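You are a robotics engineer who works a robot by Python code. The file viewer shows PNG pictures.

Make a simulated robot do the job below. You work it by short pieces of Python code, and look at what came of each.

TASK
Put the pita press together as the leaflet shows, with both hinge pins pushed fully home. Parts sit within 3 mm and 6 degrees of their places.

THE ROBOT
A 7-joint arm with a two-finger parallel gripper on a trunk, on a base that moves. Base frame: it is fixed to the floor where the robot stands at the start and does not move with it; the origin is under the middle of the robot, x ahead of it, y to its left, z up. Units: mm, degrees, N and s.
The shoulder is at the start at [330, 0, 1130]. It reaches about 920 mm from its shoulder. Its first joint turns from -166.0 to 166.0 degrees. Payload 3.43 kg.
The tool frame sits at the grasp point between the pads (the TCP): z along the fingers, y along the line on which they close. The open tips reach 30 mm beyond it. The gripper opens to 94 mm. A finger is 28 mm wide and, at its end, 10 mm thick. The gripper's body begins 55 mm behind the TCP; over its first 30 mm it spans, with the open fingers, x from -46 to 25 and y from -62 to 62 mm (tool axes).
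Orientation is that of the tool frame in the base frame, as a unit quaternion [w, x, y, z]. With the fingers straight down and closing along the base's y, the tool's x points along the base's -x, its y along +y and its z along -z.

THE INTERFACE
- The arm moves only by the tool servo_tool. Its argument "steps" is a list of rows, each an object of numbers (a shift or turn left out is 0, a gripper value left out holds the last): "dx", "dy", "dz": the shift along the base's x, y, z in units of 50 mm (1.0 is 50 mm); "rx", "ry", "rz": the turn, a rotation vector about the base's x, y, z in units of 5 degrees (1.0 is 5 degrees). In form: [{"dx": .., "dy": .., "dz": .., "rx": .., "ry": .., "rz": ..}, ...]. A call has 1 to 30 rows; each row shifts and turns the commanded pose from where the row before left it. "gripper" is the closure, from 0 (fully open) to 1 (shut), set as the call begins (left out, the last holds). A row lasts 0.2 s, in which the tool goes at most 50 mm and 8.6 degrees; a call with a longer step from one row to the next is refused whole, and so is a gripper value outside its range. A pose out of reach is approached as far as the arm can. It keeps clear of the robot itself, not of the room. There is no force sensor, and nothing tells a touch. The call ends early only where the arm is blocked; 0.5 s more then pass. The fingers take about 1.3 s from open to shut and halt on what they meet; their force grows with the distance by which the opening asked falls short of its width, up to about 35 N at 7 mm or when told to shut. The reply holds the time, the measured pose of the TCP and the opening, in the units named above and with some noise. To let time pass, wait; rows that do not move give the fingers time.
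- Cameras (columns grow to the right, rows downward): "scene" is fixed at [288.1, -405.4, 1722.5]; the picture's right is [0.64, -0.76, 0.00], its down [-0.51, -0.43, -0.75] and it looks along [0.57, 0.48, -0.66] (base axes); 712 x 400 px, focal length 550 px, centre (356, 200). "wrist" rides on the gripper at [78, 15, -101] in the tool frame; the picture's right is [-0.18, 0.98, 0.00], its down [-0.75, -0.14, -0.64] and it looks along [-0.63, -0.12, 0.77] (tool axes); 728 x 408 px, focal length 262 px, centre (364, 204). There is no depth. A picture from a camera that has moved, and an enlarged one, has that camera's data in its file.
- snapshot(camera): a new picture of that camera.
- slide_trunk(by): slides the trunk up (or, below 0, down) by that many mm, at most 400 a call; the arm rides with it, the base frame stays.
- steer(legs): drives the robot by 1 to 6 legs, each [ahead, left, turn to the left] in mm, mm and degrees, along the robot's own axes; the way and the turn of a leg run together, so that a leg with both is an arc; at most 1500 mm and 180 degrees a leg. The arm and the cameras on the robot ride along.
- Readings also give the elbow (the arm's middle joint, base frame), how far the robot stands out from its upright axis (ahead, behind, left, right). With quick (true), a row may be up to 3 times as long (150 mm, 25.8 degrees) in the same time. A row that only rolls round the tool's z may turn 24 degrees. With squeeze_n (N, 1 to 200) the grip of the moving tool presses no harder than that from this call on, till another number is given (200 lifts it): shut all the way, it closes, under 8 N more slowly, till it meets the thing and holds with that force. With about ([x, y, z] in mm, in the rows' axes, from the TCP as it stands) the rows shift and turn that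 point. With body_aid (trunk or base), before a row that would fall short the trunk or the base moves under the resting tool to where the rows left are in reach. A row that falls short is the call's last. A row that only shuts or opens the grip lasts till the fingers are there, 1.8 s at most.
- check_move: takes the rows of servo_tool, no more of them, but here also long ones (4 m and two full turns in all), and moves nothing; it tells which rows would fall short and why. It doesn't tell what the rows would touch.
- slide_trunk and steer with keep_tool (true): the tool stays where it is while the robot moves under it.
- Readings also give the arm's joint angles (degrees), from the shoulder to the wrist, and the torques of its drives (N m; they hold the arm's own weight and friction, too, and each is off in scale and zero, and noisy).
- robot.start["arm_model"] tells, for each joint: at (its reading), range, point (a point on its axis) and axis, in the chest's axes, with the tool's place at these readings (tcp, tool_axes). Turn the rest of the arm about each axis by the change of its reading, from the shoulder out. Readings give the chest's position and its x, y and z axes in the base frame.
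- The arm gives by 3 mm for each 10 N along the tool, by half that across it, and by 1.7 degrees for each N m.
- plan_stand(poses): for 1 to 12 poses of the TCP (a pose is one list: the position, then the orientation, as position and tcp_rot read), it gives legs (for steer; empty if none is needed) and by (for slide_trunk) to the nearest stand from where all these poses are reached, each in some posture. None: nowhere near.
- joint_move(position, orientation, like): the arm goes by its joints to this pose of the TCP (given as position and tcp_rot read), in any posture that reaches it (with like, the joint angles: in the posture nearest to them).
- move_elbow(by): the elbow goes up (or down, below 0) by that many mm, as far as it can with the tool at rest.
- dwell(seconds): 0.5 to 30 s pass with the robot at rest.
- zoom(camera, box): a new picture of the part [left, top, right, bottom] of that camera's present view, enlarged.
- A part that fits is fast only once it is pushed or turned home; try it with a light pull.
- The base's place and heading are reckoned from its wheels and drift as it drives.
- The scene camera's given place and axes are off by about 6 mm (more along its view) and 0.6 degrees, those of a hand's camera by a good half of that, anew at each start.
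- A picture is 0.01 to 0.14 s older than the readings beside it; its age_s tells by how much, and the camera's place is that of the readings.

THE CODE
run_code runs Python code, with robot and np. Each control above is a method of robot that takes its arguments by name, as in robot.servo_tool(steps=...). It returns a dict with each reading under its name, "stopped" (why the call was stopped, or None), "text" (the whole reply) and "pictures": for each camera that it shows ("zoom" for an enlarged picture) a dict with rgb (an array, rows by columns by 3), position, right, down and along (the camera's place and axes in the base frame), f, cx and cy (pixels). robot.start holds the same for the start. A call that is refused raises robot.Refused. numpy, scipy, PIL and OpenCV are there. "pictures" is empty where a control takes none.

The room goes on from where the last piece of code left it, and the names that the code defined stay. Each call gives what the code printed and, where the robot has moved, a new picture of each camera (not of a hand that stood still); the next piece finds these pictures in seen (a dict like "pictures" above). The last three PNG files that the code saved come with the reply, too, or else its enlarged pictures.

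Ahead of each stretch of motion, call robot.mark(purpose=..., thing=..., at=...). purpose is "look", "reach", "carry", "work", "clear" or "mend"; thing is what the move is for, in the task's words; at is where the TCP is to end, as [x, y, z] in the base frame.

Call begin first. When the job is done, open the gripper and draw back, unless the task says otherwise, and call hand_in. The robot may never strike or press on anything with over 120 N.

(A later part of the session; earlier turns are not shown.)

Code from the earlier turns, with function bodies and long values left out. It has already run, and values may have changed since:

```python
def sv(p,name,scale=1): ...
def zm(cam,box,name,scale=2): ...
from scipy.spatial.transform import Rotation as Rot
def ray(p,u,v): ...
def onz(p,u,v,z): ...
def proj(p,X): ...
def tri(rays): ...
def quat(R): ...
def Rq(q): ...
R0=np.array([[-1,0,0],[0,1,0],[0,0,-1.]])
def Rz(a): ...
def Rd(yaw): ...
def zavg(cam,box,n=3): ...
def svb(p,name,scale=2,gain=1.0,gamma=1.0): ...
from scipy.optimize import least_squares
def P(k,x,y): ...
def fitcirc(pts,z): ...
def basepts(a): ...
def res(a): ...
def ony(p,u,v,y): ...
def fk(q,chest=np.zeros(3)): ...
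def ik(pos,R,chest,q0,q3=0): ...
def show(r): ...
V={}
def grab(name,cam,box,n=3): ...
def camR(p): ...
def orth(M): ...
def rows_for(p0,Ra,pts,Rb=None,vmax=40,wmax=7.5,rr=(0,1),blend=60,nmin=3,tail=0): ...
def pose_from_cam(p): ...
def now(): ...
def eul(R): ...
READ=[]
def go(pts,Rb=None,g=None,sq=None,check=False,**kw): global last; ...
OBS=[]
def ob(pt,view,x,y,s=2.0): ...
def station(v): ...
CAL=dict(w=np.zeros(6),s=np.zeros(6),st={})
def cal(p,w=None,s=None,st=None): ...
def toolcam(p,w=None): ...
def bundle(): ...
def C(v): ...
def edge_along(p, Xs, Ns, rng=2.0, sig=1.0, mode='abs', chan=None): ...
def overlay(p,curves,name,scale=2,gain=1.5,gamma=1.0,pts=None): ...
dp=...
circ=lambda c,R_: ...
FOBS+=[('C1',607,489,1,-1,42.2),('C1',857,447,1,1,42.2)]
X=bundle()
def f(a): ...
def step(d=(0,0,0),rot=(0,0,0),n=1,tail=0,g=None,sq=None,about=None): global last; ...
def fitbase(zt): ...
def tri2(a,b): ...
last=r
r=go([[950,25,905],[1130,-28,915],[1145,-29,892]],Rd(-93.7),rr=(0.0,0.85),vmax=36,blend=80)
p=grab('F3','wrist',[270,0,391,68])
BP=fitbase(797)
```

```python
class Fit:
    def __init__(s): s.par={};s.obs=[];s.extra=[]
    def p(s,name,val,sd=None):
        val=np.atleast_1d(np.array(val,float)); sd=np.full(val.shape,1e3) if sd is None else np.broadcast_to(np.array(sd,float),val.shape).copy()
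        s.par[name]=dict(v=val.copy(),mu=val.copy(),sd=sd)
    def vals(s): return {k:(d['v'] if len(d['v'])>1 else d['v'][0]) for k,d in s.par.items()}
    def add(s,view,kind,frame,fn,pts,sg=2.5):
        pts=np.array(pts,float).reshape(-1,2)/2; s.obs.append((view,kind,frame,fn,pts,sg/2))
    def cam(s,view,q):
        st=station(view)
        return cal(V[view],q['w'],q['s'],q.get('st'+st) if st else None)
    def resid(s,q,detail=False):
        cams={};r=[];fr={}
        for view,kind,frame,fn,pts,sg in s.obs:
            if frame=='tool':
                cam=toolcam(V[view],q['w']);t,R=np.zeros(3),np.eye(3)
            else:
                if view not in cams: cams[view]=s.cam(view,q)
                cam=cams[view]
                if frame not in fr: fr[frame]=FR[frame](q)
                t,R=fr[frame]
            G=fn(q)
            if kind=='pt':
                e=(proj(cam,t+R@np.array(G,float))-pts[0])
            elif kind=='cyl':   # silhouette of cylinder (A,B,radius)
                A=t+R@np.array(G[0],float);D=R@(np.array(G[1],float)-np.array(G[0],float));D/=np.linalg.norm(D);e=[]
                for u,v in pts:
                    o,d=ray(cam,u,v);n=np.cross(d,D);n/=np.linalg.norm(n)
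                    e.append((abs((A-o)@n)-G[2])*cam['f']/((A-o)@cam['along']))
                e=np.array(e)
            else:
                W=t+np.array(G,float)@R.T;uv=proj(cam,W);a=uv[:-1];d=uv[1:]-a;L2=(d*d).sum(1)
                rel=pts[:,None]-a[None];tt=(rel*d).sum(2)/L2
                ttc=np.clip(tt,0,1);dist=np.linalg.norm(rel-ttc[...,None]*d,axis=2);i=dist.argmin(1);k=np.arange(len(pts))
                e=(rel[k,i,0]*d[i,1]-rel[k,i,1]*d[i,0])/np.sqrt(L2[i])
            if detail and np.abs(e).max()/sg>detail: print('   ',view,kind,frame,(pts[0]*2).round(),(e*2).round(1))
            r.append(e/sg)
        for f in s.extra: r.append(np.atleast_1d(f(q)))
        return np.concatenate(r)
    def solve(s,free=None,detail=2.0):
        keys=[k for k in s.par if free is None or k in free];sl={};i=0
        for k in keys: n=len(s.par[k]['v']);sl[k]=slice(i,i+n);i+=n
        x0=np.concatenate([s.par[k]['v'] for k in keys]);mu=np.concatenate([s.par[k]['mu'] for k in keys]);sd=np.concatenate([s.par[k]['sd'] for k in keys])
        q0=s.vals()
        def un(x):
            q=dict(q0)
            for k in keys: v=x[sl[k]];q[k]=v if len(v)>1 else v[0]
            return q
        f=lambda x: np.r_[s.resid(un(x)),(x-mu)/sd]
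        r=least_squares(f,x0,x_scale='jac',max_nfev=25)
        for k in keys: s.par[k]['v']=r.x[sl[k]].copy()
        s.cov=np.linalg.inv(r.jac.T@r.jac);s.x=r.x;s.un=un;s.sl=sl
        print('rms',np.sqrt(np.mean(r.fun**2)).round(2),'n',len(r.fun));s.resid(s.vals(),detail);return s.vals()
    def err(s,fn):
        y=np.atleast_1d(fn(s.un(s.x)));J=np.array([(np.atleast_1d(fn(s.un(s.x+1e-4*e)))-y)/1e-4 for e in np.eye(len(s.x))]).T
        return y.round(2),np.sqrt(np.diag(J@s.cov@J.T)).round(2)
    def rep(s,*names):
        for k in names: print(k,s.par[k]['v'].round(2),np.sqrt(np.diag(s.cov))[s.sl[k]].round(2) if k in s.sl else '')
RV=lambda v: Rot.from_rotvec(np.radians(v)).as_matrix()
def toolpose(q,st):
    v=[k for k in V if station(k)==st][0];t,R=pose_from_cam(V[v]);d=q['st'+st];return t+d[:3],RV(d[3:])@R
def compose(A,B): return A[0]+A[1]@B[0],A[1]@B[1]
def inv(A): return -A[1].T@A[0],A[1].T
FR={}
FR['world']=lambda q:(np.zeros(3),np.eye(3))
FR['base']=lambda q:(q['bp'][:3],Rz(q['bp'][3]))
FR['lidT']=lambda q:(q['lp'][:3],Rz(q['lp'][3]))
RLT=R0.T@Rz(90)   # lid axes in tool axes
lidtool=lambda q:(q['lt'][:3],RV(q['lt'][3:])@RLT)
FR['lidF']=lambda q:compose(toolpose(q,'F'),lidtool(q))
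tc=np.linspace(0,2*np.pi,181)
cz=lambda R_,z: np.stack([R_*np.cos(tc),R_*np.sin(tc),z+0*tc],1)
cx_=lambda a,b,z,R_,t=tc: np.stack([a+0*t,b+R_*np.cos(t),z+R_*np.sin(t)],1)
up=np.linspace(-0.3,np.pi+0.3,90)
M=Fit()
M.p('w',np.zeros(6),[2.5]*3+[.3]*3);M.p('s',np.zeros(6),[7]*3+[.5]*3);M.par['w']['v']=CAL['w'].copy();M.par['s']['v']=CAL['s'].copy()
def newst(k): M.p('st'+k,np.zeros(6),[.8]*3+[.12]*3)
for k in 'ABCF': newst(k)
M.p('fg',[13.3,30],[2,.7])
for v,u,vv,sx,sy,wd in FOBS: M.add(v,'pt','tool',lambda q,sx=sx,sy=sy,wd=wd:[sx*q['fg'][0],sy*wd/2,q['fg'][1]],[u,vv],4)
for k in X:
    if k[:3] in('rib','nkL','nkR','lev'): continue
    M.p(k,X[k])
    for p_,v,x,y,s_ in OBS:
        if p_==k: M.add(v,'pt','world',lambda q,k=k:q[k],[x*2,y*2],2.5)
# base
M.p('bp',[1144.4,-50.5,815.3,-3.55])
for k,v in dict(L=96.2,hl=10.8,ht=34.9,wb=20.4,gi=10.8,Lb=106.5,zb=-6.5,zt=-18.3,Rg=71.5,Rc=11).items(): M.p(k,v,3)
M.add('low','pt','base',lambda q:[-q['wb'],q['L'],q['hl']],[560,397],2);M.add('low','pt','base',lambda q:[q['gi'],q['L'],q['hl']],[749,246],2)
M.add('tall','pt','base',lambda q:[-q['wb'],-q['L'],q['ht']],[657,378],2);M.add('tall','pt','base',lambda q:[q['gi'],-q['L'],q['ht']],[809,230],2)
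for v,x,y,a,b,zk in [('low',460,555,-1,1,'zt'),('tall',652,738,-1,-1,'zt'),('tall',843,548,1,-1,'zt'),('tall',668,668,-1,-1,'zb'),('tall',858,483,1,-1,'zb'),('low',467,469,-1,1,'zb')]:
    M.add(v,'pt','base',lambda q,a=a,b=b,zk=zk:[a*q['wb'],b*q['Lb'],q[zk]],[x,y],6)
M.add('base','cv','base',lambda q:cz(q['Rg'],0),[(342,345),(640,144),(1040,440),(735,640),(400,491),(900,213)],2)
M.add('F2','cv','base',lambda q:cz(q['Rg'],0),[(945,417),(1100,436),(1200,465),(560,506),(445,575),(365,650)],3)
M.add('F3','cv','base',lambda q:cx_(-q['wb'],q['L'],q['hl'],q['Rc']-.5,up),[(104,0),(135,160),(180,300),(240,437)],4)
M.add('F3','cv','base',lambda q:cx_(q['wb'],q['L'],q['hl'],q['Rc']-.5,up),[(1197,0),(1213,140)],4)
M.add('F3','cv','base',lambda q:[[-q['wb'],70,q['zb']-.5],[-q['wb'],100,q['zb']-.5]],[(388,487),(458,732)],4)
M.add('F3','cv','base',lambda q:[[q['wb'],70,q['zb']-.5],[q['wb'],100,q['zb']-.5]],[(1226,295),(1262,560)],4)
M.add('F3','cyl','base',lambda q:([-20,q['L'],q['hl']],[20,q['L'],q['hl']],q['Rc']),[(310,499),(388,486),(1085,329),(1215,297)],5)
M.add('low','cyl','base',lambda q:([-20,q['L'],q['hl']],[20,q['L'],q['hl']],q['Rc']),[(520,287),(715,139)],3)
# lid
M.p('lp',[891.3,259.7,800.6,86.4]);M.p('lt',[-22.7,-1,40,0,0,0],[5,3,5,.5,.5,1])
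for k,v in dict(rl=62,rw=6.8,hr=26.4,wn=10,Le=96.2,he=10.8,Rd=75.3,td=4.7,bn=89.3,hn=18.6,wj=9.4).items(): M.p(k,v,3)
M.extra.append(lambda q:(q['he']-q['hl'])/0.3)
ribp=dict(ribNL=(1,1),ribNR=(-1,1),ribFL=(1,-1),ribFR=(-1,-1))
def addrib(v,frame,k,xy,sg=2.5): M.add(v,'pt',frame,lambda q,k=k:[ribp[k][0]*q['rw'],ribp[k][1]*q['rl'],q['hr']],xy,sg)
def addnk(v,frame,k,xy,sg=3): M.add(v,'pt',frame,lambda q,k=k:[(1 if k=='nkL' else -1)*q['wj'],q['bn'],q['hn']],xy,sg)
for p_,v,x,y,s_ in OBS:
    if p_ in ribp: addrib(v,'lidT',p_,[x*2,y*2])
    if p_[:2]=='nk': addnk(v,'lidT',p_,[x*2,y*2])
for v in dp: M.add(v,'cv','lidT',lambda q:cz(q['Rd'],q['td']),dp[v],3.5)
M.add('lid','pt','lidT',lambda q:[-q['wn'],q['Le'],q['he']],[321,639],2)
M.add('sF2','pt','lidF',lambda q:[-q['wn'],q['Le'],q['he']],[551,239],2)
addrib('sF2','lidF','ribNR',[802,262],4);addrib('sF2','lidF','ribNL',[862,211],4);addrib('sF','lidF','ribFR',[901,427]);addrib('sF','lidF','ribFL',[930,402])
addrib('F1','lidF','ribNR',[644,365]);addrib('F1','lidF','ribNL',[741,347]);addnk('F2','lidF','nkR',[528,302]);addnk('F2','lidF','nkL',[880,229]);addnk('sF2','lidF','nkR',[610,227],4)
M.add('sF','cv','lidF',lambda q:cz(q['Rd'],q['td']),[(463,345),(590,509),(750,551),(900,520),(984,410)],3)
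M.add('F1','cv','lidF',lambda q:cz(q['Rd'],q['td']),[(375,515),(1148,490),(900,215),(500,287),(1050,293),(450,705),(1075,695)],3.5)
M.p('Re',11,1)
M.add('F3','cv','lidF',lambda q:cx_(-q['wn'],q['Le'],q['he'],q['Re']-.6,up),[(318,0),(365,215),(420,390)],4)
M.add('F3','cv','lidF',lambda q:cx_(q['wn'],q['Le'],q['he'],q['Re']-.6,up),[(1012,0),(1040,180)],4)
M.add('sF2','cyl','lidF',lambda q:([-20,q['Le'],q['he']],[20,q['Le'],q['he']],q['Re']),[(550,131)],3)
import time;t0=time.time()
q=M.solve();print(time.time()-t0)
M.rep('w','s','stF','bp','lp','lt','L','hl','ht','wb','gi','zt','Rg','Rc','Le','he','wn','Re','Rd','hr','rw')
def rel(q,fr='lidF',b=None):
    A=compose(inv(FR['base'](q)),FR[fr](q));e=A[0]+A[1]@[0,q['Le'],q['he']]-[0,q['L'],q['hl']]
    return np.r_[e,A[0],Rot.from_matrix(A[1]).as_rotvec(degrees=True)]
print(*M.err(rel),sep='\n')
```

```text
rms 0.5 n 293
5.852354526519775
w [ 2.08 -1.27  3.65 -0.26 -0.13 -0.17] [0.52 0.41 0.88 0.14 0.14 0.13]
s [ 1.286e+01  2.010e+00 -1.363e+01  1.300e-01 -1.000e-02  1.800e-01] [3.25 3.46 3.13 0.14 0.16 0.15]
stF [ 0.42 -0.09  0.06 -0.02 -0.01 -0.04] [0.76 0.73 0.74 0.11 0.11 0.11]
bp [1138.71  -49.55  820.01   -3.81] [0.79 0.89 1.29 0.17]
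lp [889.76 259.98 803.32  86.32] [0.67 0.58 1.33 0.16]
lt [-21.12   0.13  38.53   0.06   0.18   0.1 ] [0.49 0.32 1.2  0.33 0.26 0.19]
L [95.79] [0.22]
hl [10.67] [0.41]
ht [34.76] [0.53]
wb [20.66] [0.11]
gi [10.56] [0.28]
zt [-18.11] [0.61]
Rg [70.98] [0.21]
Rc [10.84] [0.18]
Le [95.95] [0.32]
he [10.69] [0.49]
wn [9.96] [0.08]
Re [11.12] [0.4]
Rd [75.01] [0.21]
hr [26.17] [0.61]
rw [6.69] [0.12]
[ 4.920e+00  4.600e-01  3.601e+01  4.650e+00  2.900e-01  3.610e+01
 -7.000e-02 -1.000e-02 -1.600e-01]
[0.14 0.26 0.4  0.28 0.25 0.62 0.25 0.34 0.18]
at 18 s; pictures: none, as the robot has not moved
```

```python
r=step((-4.9,-0.2,-12),(0,0,0.15),n=3)
p=grab('G3','wrist',[270,0,391,68]);svb(p,'b.png',2,2.0,0.8)
p=grab('G2','wrist',[255,0,420,110])
p=grab('sG2','scene',[428,194,478,239]);svb(p,'a.png',2,1.5,0.8)
p=grab('sG','scene',[420,180,540,285]);svb(p,'c.png',2,1.5,0.8)
```

```text
t 19.0 pos [1142.2, -27.8, 882.3] rot [0.001, 0.731, 0.683, -0.001] w 13.9 stopped None
  q [-34.1, 80.3, 98.7, 66.9, -84.6, -78.1, 59.9] tau [-0.28, 24.05, -11.46, 0.01, -0.96, -0.02, -0.03] elbow [888.8, 174.7, 1157.3] base [236.4, -0.9, 0.1] chest [567.9, 0.5, 1225.6]
  cam-pose [1140.58  -28.95  881.56] [ 4.000e-02 -1.300e-01 -9.383e+01]
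at 19 s; pictures: scene, wrist, b.png, a.png, c.png
```

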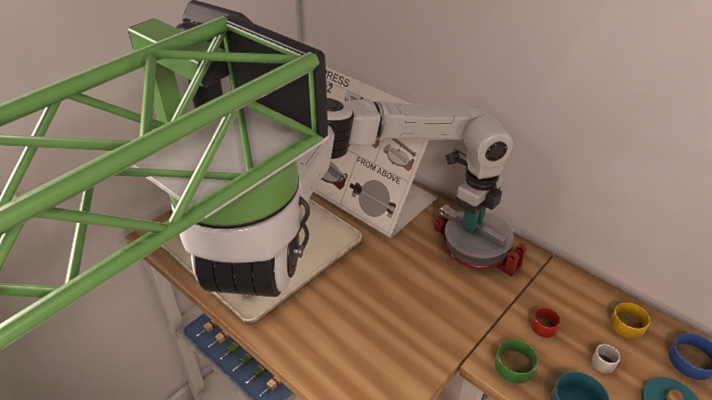

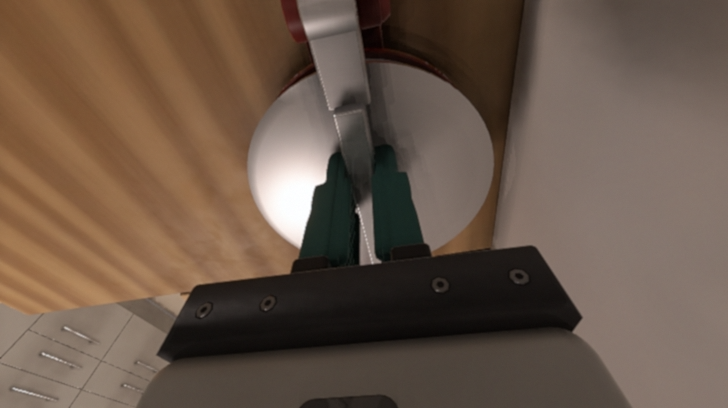

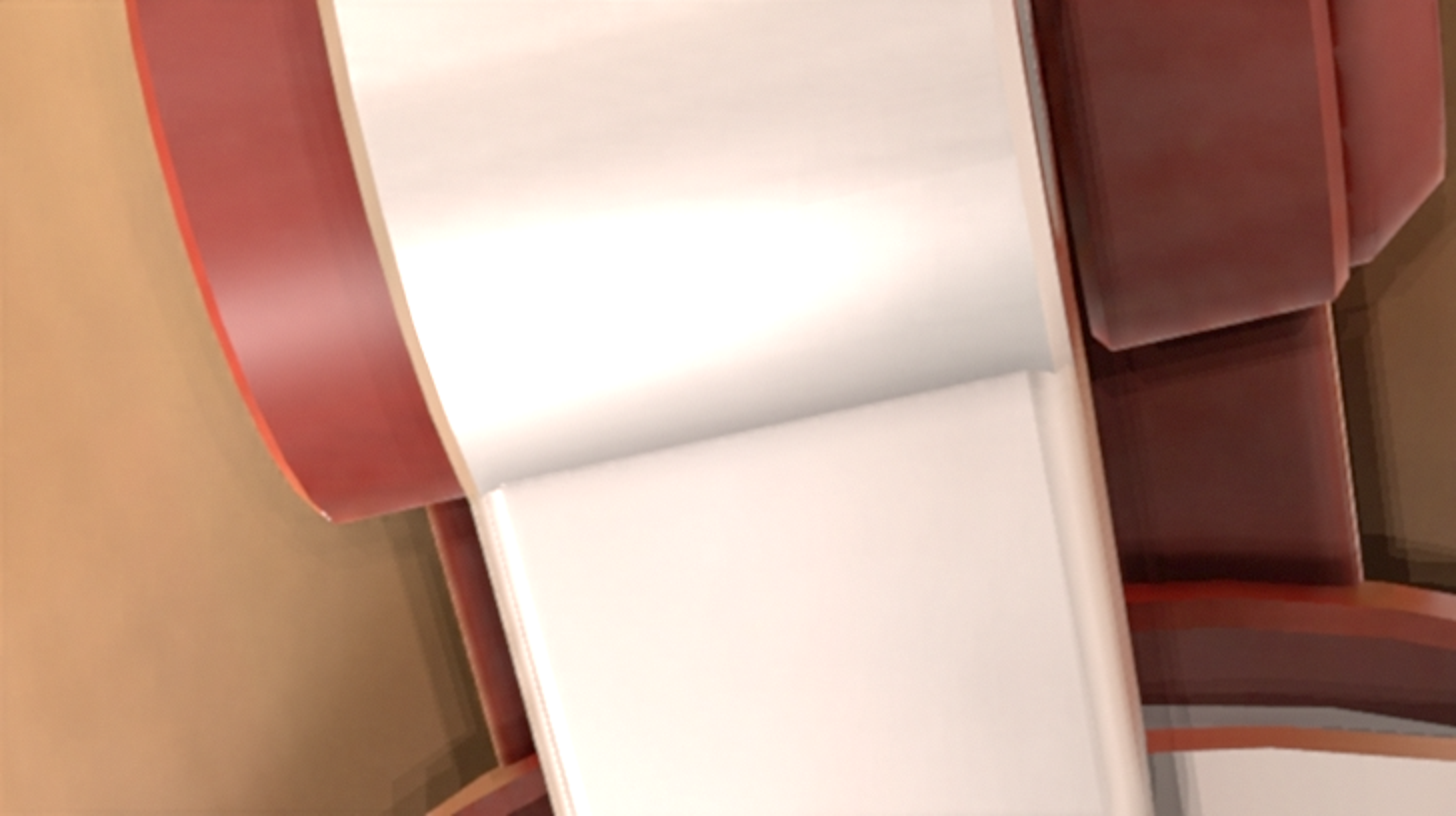

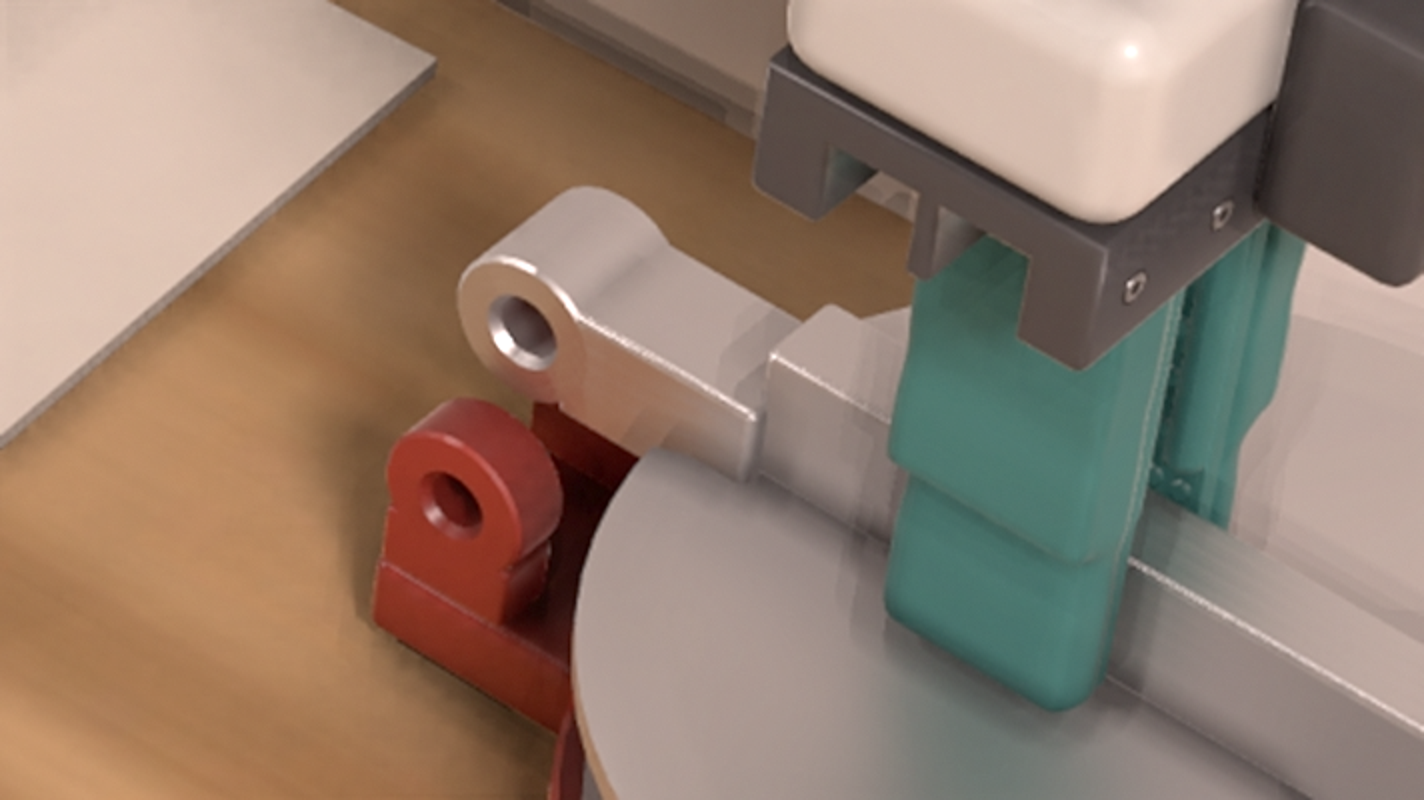

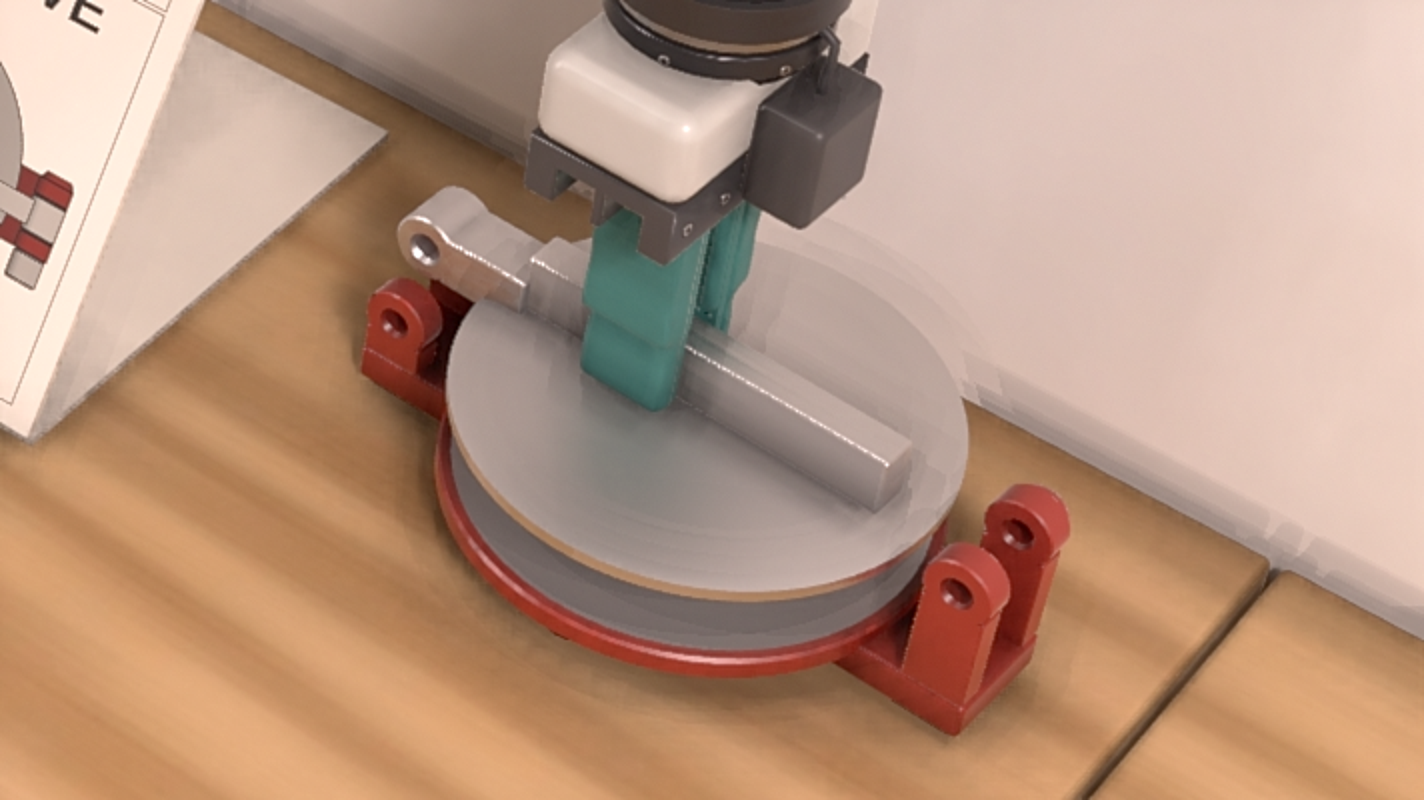

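```python
newst('G');FR['lidG']=lambda q:compose(toolpose(q,'G'),lidtool(q))
M.add('G3','cv','base',lambda q:cx_(-q['wb'],q['L'],q['hl'],q['Rc']-.5,up),[(128,0),(159,160),(204,300),(262,437)],4)
M.add('G3','cv','base',lambda q:cx_(q['wb'],q['L'],q['hl'],q['Rc']-.5,up),[(1329,0),(1341,140)],4)
M.add('G3','cv','base',lambda q:[[-q['wb'],70,q['zb']-.5],[-q['wb'],100,q['zb']-.5]],[(426,510),(498,765)],4)
M.add('G3','cv','base',lambda q:[[q['wb'],70,q['zb']-.5],[q['wb'],100,q['zb']-.5]],[(1332,310),(1364,578)],4)
M.add('G3','cyl','base',lambda q:([-20,q['L'],q['hl']],[20,q['L'],q['hl']],q['Rc']),[(340,521),(426,505),(1120,350),(1325,303)],5)
M.add('G3','cv','base',lambda q:cz(q['Rg'],0),[(1150,704),(1330,708),(1450,728)],4)
M.add('sG2','pt','lidG',lambda q:[-q['wn'],q['Le'],q['he']],[523,332],2)
addrib('sG2','lidG','ribNR',[772,357],4);addrib('sG2','lidG','ribNL',[832,305],4);addrib('sG','lidG','ribFR',[886,468]);addrib('sG','lidG','ribFL',[913,443])
M.add('sG','cv','lidG',lambda q:cz(q['Rd'],q['td']),[(450,385),(575,550),(740,593),(890,559),(969,445)],3)
q=M.solve()
M.rep('w','s','stF','stG','bp','lt','L','hl','ht','wb','gi','Le','he','wn')
np.set_printoptions(suppress=True)
print(*M.err(rel),sep='\n');print(*M.err(lambda q:rel(q,'lidG')),sep='\n')
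```

```text
rms 0.49 n 331
w [ 2.13 -1.25  3.66 -0.27 -0.15 -0.16] [0.52 0.39 0.88 0.13 0.13 0.12]
s [ 1.242e+01  2.240e+00 -1.318e+01  1.200e-01 -1.000e-02  1.600e-01] [3.14 3.37 2.98 0.14 0.15 0.15]
stF [ 0.51 -0.26  0.1   0.01 -0.   -0.04] [0.56 0.55 0.56 0.11 0.11 0.1 ]
stG [-0.08  0.25 -0.08 -0.04 -0.    0.  ] [0.56 0.54 0.56 0.11 0.11 0.1 ]
bp [1138.78  -49.73  820.02   -3.82] [0.6  0.72 1.18 0.15]
lt [-2.105e+01  1.100e-01  3.864e+01  3.000e-02  1.800e-01  1.300e-01] [0.47 0.32 1.18 0.31 0.23 0.18]
L [95.81] [0.2]
hl [10.7] [0.4]
ht [34.81] [0.52]
wb [20.69] [0.1]
gi [10.56] [0.28]
Le [95.91] [0.27]
he [10.72] [0.48]
wn [9.96] [0.08]
[ 4.92  0.5  35.97  4.64  0.4  36.01 -0.04 -0.04 -0.17]
[0.14 0.23 0.37 0.27 0.22 0.59 0.24 0.32 0.17]
[ 0.67  0.02 22.93  0.46 -0.07 22.88  0.02 -0.02 -0.13]
[0.12 0.22 0.35 0.28 0.21 0.57 0.24 0.32 0.18]
at 19 s; pictures: none, as the robot has not moved
```

```python
def rowsd(ds): return [dict(dx=float(d[0])/50,dy=float(d[1])/50,dz=float(d[2])/50) for d in ds]
def run(rows,**a):
    global last
    last=robot.servo_tool(steps=rows,**a);show(last);p,R=now();READ.append((last['position'],last['tcp_rot'],p,R));print('  cam-pose',p.round(2),eul(R));return last
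r=run(rowsd([(-0.65,0.05,-1),(0,0,-3),(0,0,-5),(0,0,-5),(0,0,-4.5),(0,0,-3),(0,0,-1.5)]))
p=grab('H3','wrist',[270,0,405,76]);svb(p,'b.png',2,2.0,0.8)
p=grab('sH2','scene',[428,194,478,239]);svb(p,'a.png',2,1.5,0.8)
p=grab('sH','scene',[420,180,540,285]);svb(p,'c.png',2,1.5,0.8)
```

```text
t 20.8 pos [1138.9, -27.5, 858.6] rot [0.001, 0.73, 0.684, 0.0] w 13.9 stopped None
  q [-33.7, 78.2, 99.3, 65.5, -83.0, -76.7, 60.4] tau [-0.06, 23.17, -11.28, 0.45, -1.28, 0.01, 0.0] elbow [887.1, 170.6, 1142.1] base [236.4, -0.9, 0.1] chest [568.0, 0.5, 1225.6]
  cam-pose [1138.44  -28.68  858.87] [  0.07  -0.14 -93.82]
at 21 s; pictures: scene, wrist, b.png, a.png, c.png
```

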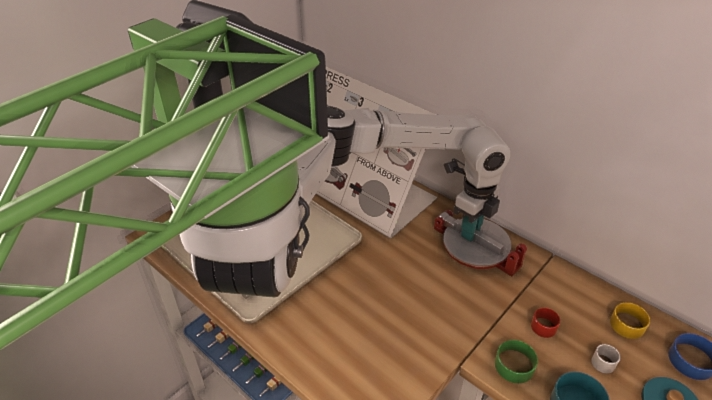

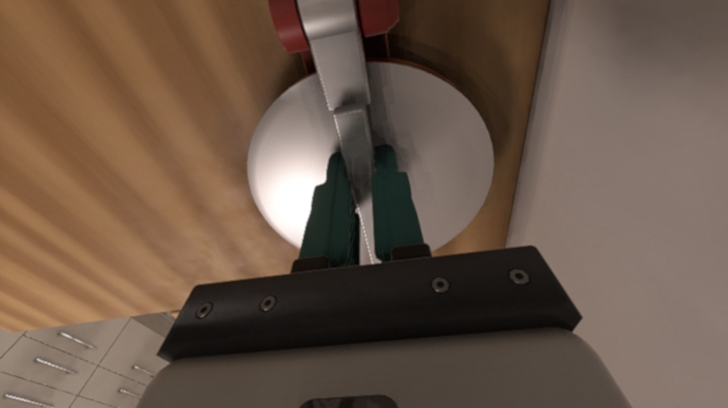

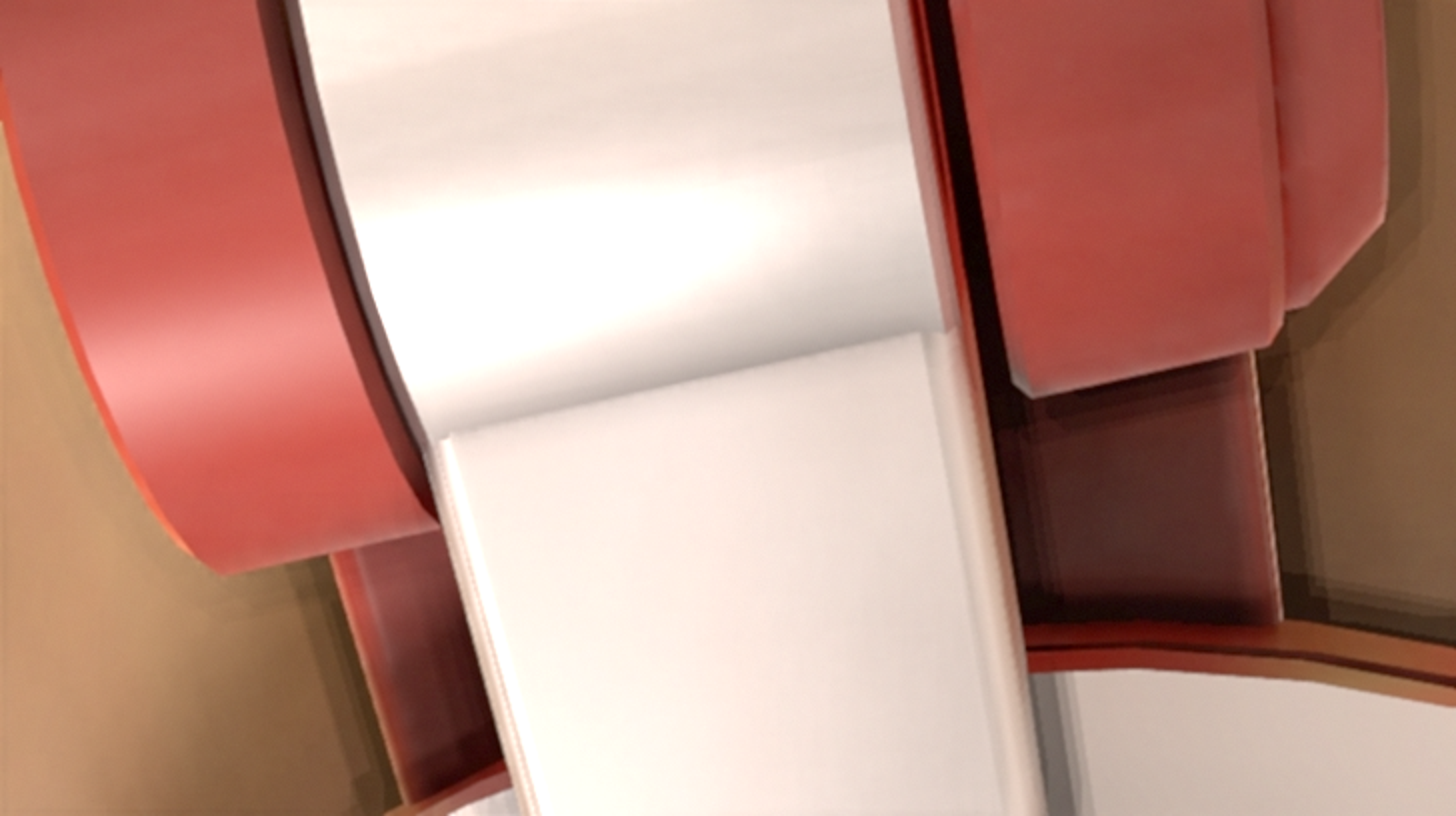

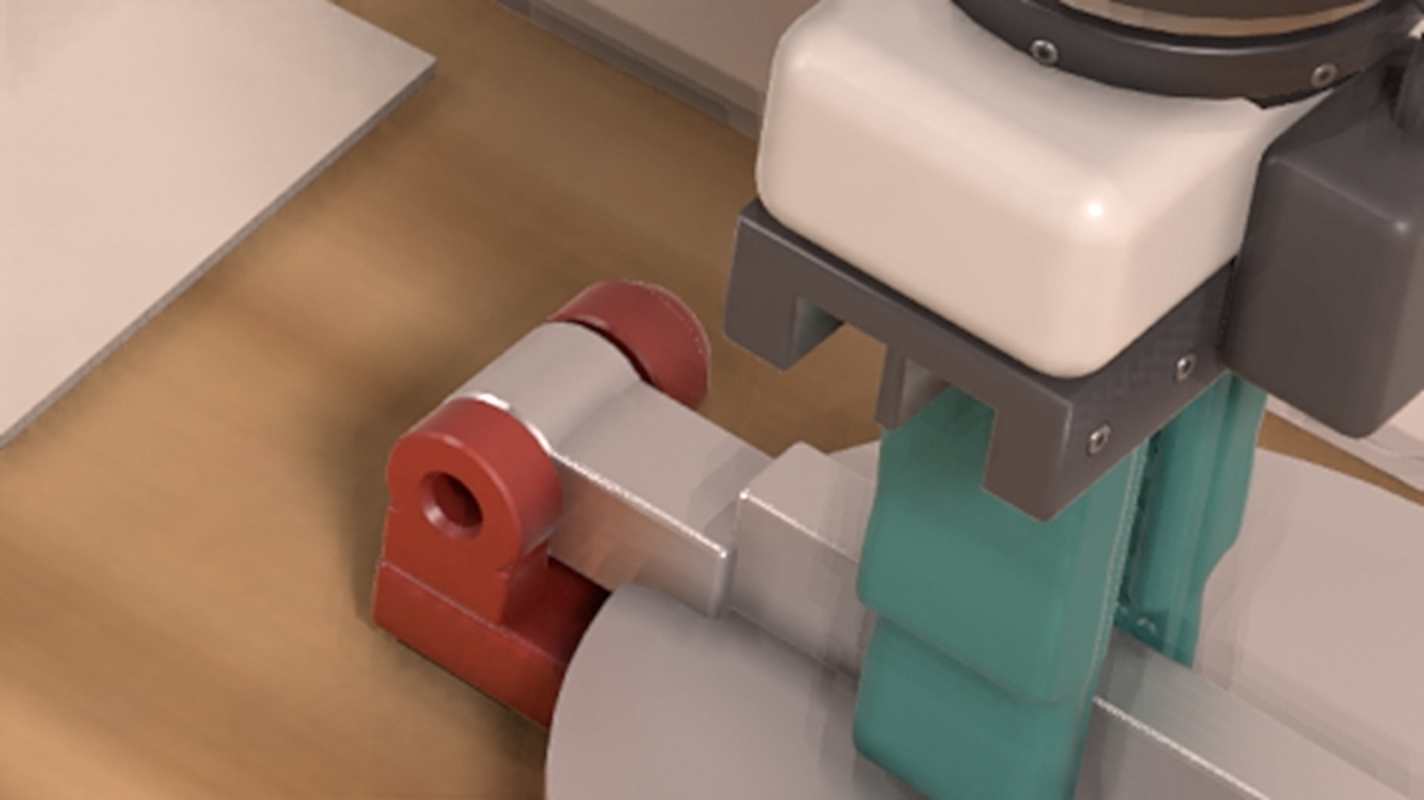

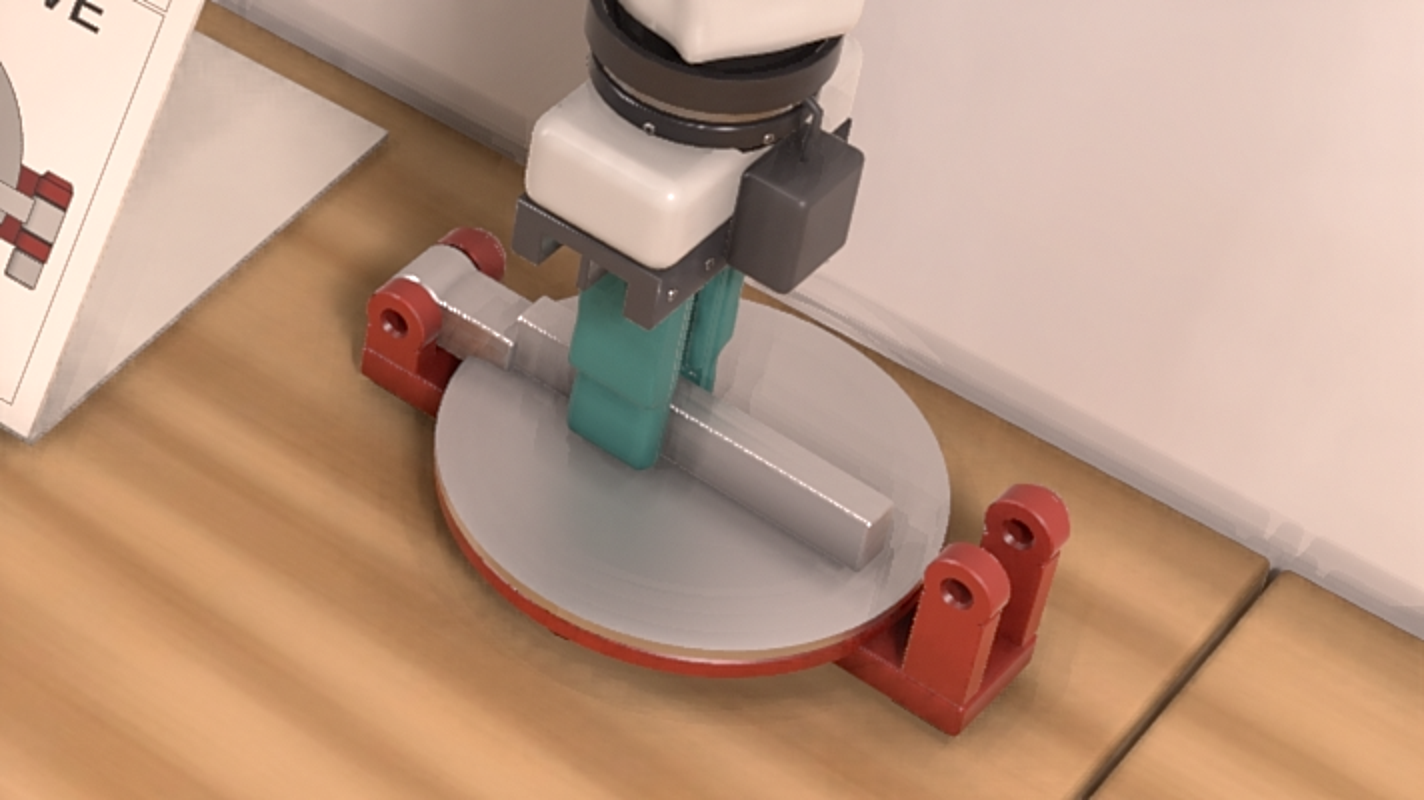

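```python
newst('H');FR['lidH']=lambda q:compose(toolpose(q,'H'),lidtool(q))
M.add('H3','cv','base',lambda q:cx_(-q['wb'],q['L'],q['hl'],q['Rc']-.5,up),[(8,160),(54,300),(112,450)],4)
M.add('H3','cv','base',lambda q:cx_(q['wb'],q['L'],q['hl'],q['Rc']-.5,up),[(1268,0),(1279,140)],4)
M.add('H3','cv','base',lambda q:[[-q['wb'],70,q['zb']-.5],[-q['wb'],100,q['zb']-.5]],[(329,557),(402,800)],4)
M.add('H3','cv','base',lambda q:[[q['wb'],70,q['zb']-.5],[q['wb'],100,q['zb']-.5]],[(1255,355),(1282,615)],4)
M.add('H3','cyl','base',lambda q:([-20,q['L'],q['hl']],[20,q['L'],q['hl']],q['Rc']),[(230,574),(329,554),(1035,397),(1250,350)],5)
addrib('sH2','lidH','ribNR',[741,495],4);addrib('sH2','lidH','ribNL',[801,442],4);addrib('sH','lidH','ribFR',[868,528]);addrib('sH','lidH','ribFL',[895,502])
M.add('sH2','cyl','lidH',lambda q:([-20,q['Le'],q['he']],[20,q['Le'],q['he']],q['Re']),[(500,357)],3)
M.add('sH','cv','lidH',lambda q:cz(q['Rd'],q['td']),[(437,450),(565,610),(730,650),(870,619),(950,500)],3)
q=M.solve()
print(*M.err(lambda q:rel(q,'lidH')),sep='\n');M.rep('stH','bp')
```

```text
rms 0.48 n 364
[-0.59  0.28 -0.49 -0.87  0.25 -0.51  0.01 -0.05 -0.18]
[0.09 0.23 0.4  0.28 0.21 0.58 0.23 0.32 0.18]
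stH [ 0.52  0.22 -0.5  -0.04 -0.   -0.03] [0.47 0.45 0.49 0.11 0.11 0.1 ]
bp [1138.56  -49.76  820.44   -3.81] [0.51 0.64 1.13 0.14]
at 21 s; pictures: none, as the robot has not moved
```

```python
robot.mark(purpose='clear',thing='top plate (lid)',at=[1139,-29,905])
r=run([dict(dx=0.0)],gripper=0.56)
p=grab('I3','wrist',[270,0,405,76]);svb(p,'b.png',2,2.0,0.8)
# pin model: frame origin at rear face centre, x along the pin
for k in ('headR','headL','tipR','tipL'): print(k,q[k].round(1))
M.p('pR',[699,241.6,814,-3.7]);M.p('pL',[702.5,306.5,814,-3.3])
for k,v in dict(Rh=11,Lh=18,Rs=4,Lp=57).items(): M.p(k,v,3)
FR['pR']=lambda q:(q['pR'][:3],Rz(q['pR'][3]));FR['pL']=lambda q:(q['pL'][:3],Rz(q['pL'][3]))
M.obs=[o for o in M.obs]
M.extra.append(lambda q:np.r_[q['pR'][:3]-q['headR'],q['pL'][:3]-q['headL']]/0.2)
M.extra.append(lambda q:np.r_[q['pR'][:3]+Rz(q['pR'][3])@[q['Lp'],0,0]-q['tipR'],q['pL'][:3]+Rz(q['pL'][3])@[q['Lp'],0,0]-q['tipL']]/0.6)
hc=lambda q:([0,0,0],[10,0,0],q['Rh']);sc=lambda q:([20,0,0],[40,0,0],q['Rs'])
M.add('pins','cyl','pR',hc,[(710,560),(810,700)],4);M.add('pins','cyl','pL',hc,[(365,263),(460,402)],4)
M.add('pins','cyl','pR',sc,[(870,505),(920,555),(1010,409)],4);M.add('pins','cyl','pL',sc,[(520,216),(570,262),(665,120)],4)
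M.add('A1','cyl','pR',hc,[(204,210),(327,180)],4);M.add('A1','cyl','pL',hc,[(600,165),(724,148)],4)
M.add('B2','cyl','pR',sc,[(360,10),(428,10),(415,190),(478,185)],4);M.add('B2','cyl','pL',sc,[(903,30),(973,40)],4)
front=lambda q:cx_(q['Lh'],0,0,q['Rh'],up)
M.add('A1','cv','pR',front,[(270,263),(310,249),(230,258)],4);M.add('A1','cv','pL',front,[(665,221),(705,209),(625,213)],4)
M.add('pins','cv','pL',front,[(470,260),(505,310)],5);M.add('pins','cv','pR',front,[(818,556),(853,608)],5)
q=M.solve();M.rep('pR','pL','Rh','Lh','Rs','Lp','lp','bp')
def MC(v): return M.cam(v,M.vals())
def pinwire(q,fr):
    t,R=FR[fr](q);return [t+c@R.T for c in (cx_(0,0,0,q['Rh']),cx_(q['Lh'],0,0,q['Rh']),cx_(q['Lh'],0,0,q['Rs']),cx_(q['Lp']-5,0,0,q['Rs']),cx_(q['Lp'],0,0,2))]
overlay(MC('pins'),pinwire(q,'pR')+pinwire(q,'pL'),'a.png',gain=1.3)
```

```text
t 21.7 pos [1139.3, -27.4, 858.5] rot [0.001, 0.73, 0.684, 0.0] w 41.5 stopped None
  q [-33.7, 78.1, 99.3, 65.3, -83.0, -76.7, 60.5] tau [0.13, 20.54, -8.87, 0.07, -0.76, 0.04, -0.01] elbow [888.1, 171.0, 1141.2] base [236.4, -0.9, 0.1] chest [567.8, 0.5, 1225.7]
  cam-pose [1138.85  -28.59  858.68] [  0.06  -0.14 -93.81]
headR [700.3 242.1 812.7]
headL [703.7 306.8 812.8]
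tipR [756.3 238.5 814.1]
tipL [759.9 303.4 813.9]
rms 0.48 n 418
pR [699.9  242.09 813.04  -3.1 ] [0.69 0.67 1.19 0.48]
pL [703.29 306.79 813.12  -2.95] [0.74 0.67 1.23 0.51]
Rh [9.8] [0.18]
Lh [15.44] [0.34]
Rs [3.99] [0.14]
Lp [56.51] [0.52]
lp [889.51 260.   803.2   86.28] [0.61 0.55 1.28 0.15]
bp [1138.59  -49.86  820.39   -3.8 ] [0.51 0.64 1.13 0.14]
at 22 s; pictures: scene, wrist, b.png, a.png
```

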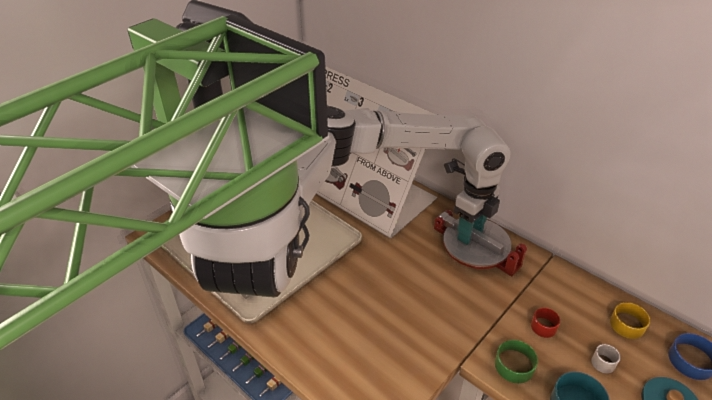

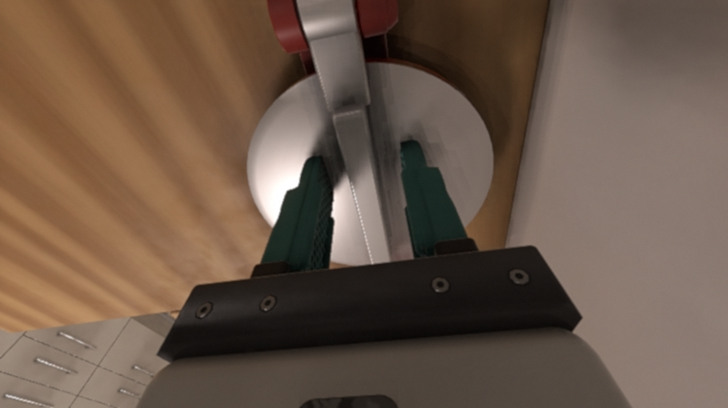

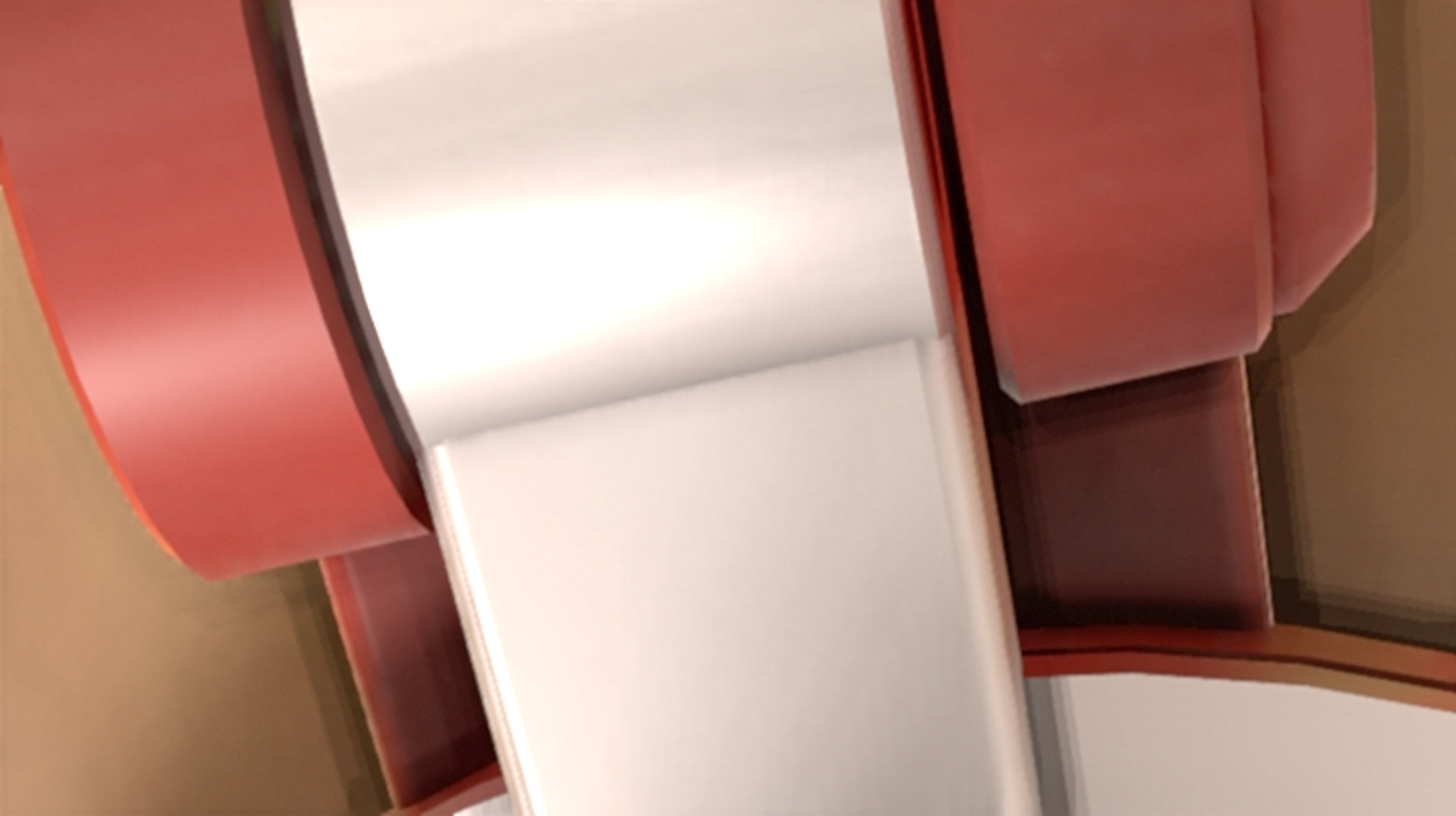

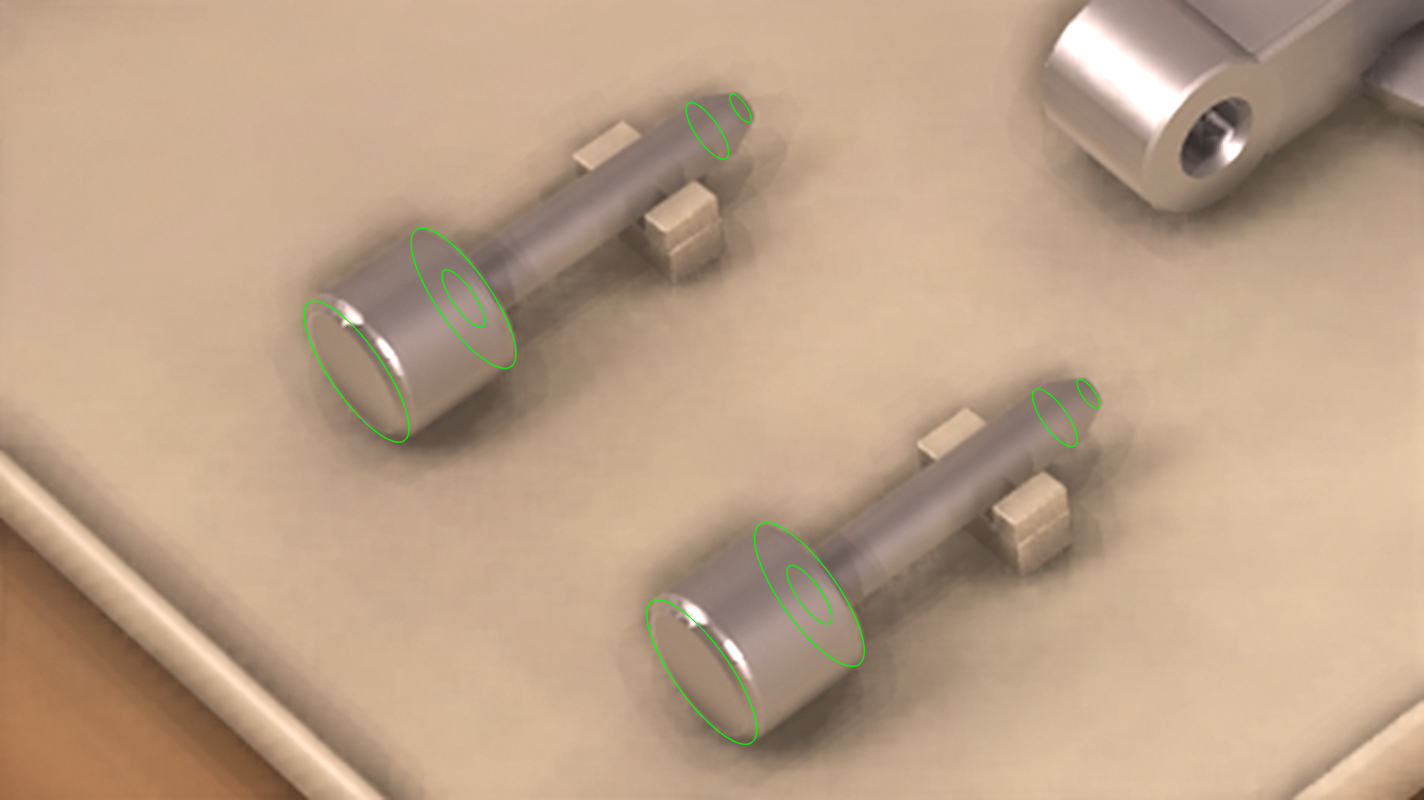

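```python
path=[[1139,-29,910],[1000,0,912],[699.4,242.1,895],[699.4,242.1,838.5]]
p0,Ra=now();rows=rows_for(p0,Ra,path,Rd(-3.2),rr=(0.08,0.85),vmax=38,blend=60)
c=robot.check_move(steps=rows);print(len(rows),c['text'])
if 'every row' in c['text']:
    robot.mark(purpose='reach',thing='first hinge pin',at=[699,242,838])
    r=run(rows)
    p=grab('J0','wrist',None)
    p=grab('J1','wrist',[270,120,460,270]);svb(p,'a.png',2,1.7)
```

```text
26 every row is in reach
t 27.3 pos [699.4, 242.3, 836.9] rot [0.0, 0.028, 1.0, -0.002] w 41.5 stopped None
  q [-122.7, 80.8, 118.4, 126.1, -65.2, -73.4, -6.1] tau [0.18, 13.64, -7.79, 2.15, -0.72, -0.14, 0.01] elbow [399.2, 325.1, 1152.6] base [236.4, -0.9, 0.1] chest [566.5, 0.5, 1228.0]
  cam-pose [699.72 240.41 837.97] [-0.29  0.   -3.17]
at 27 s; pictures: scene, wrist, a.png
```

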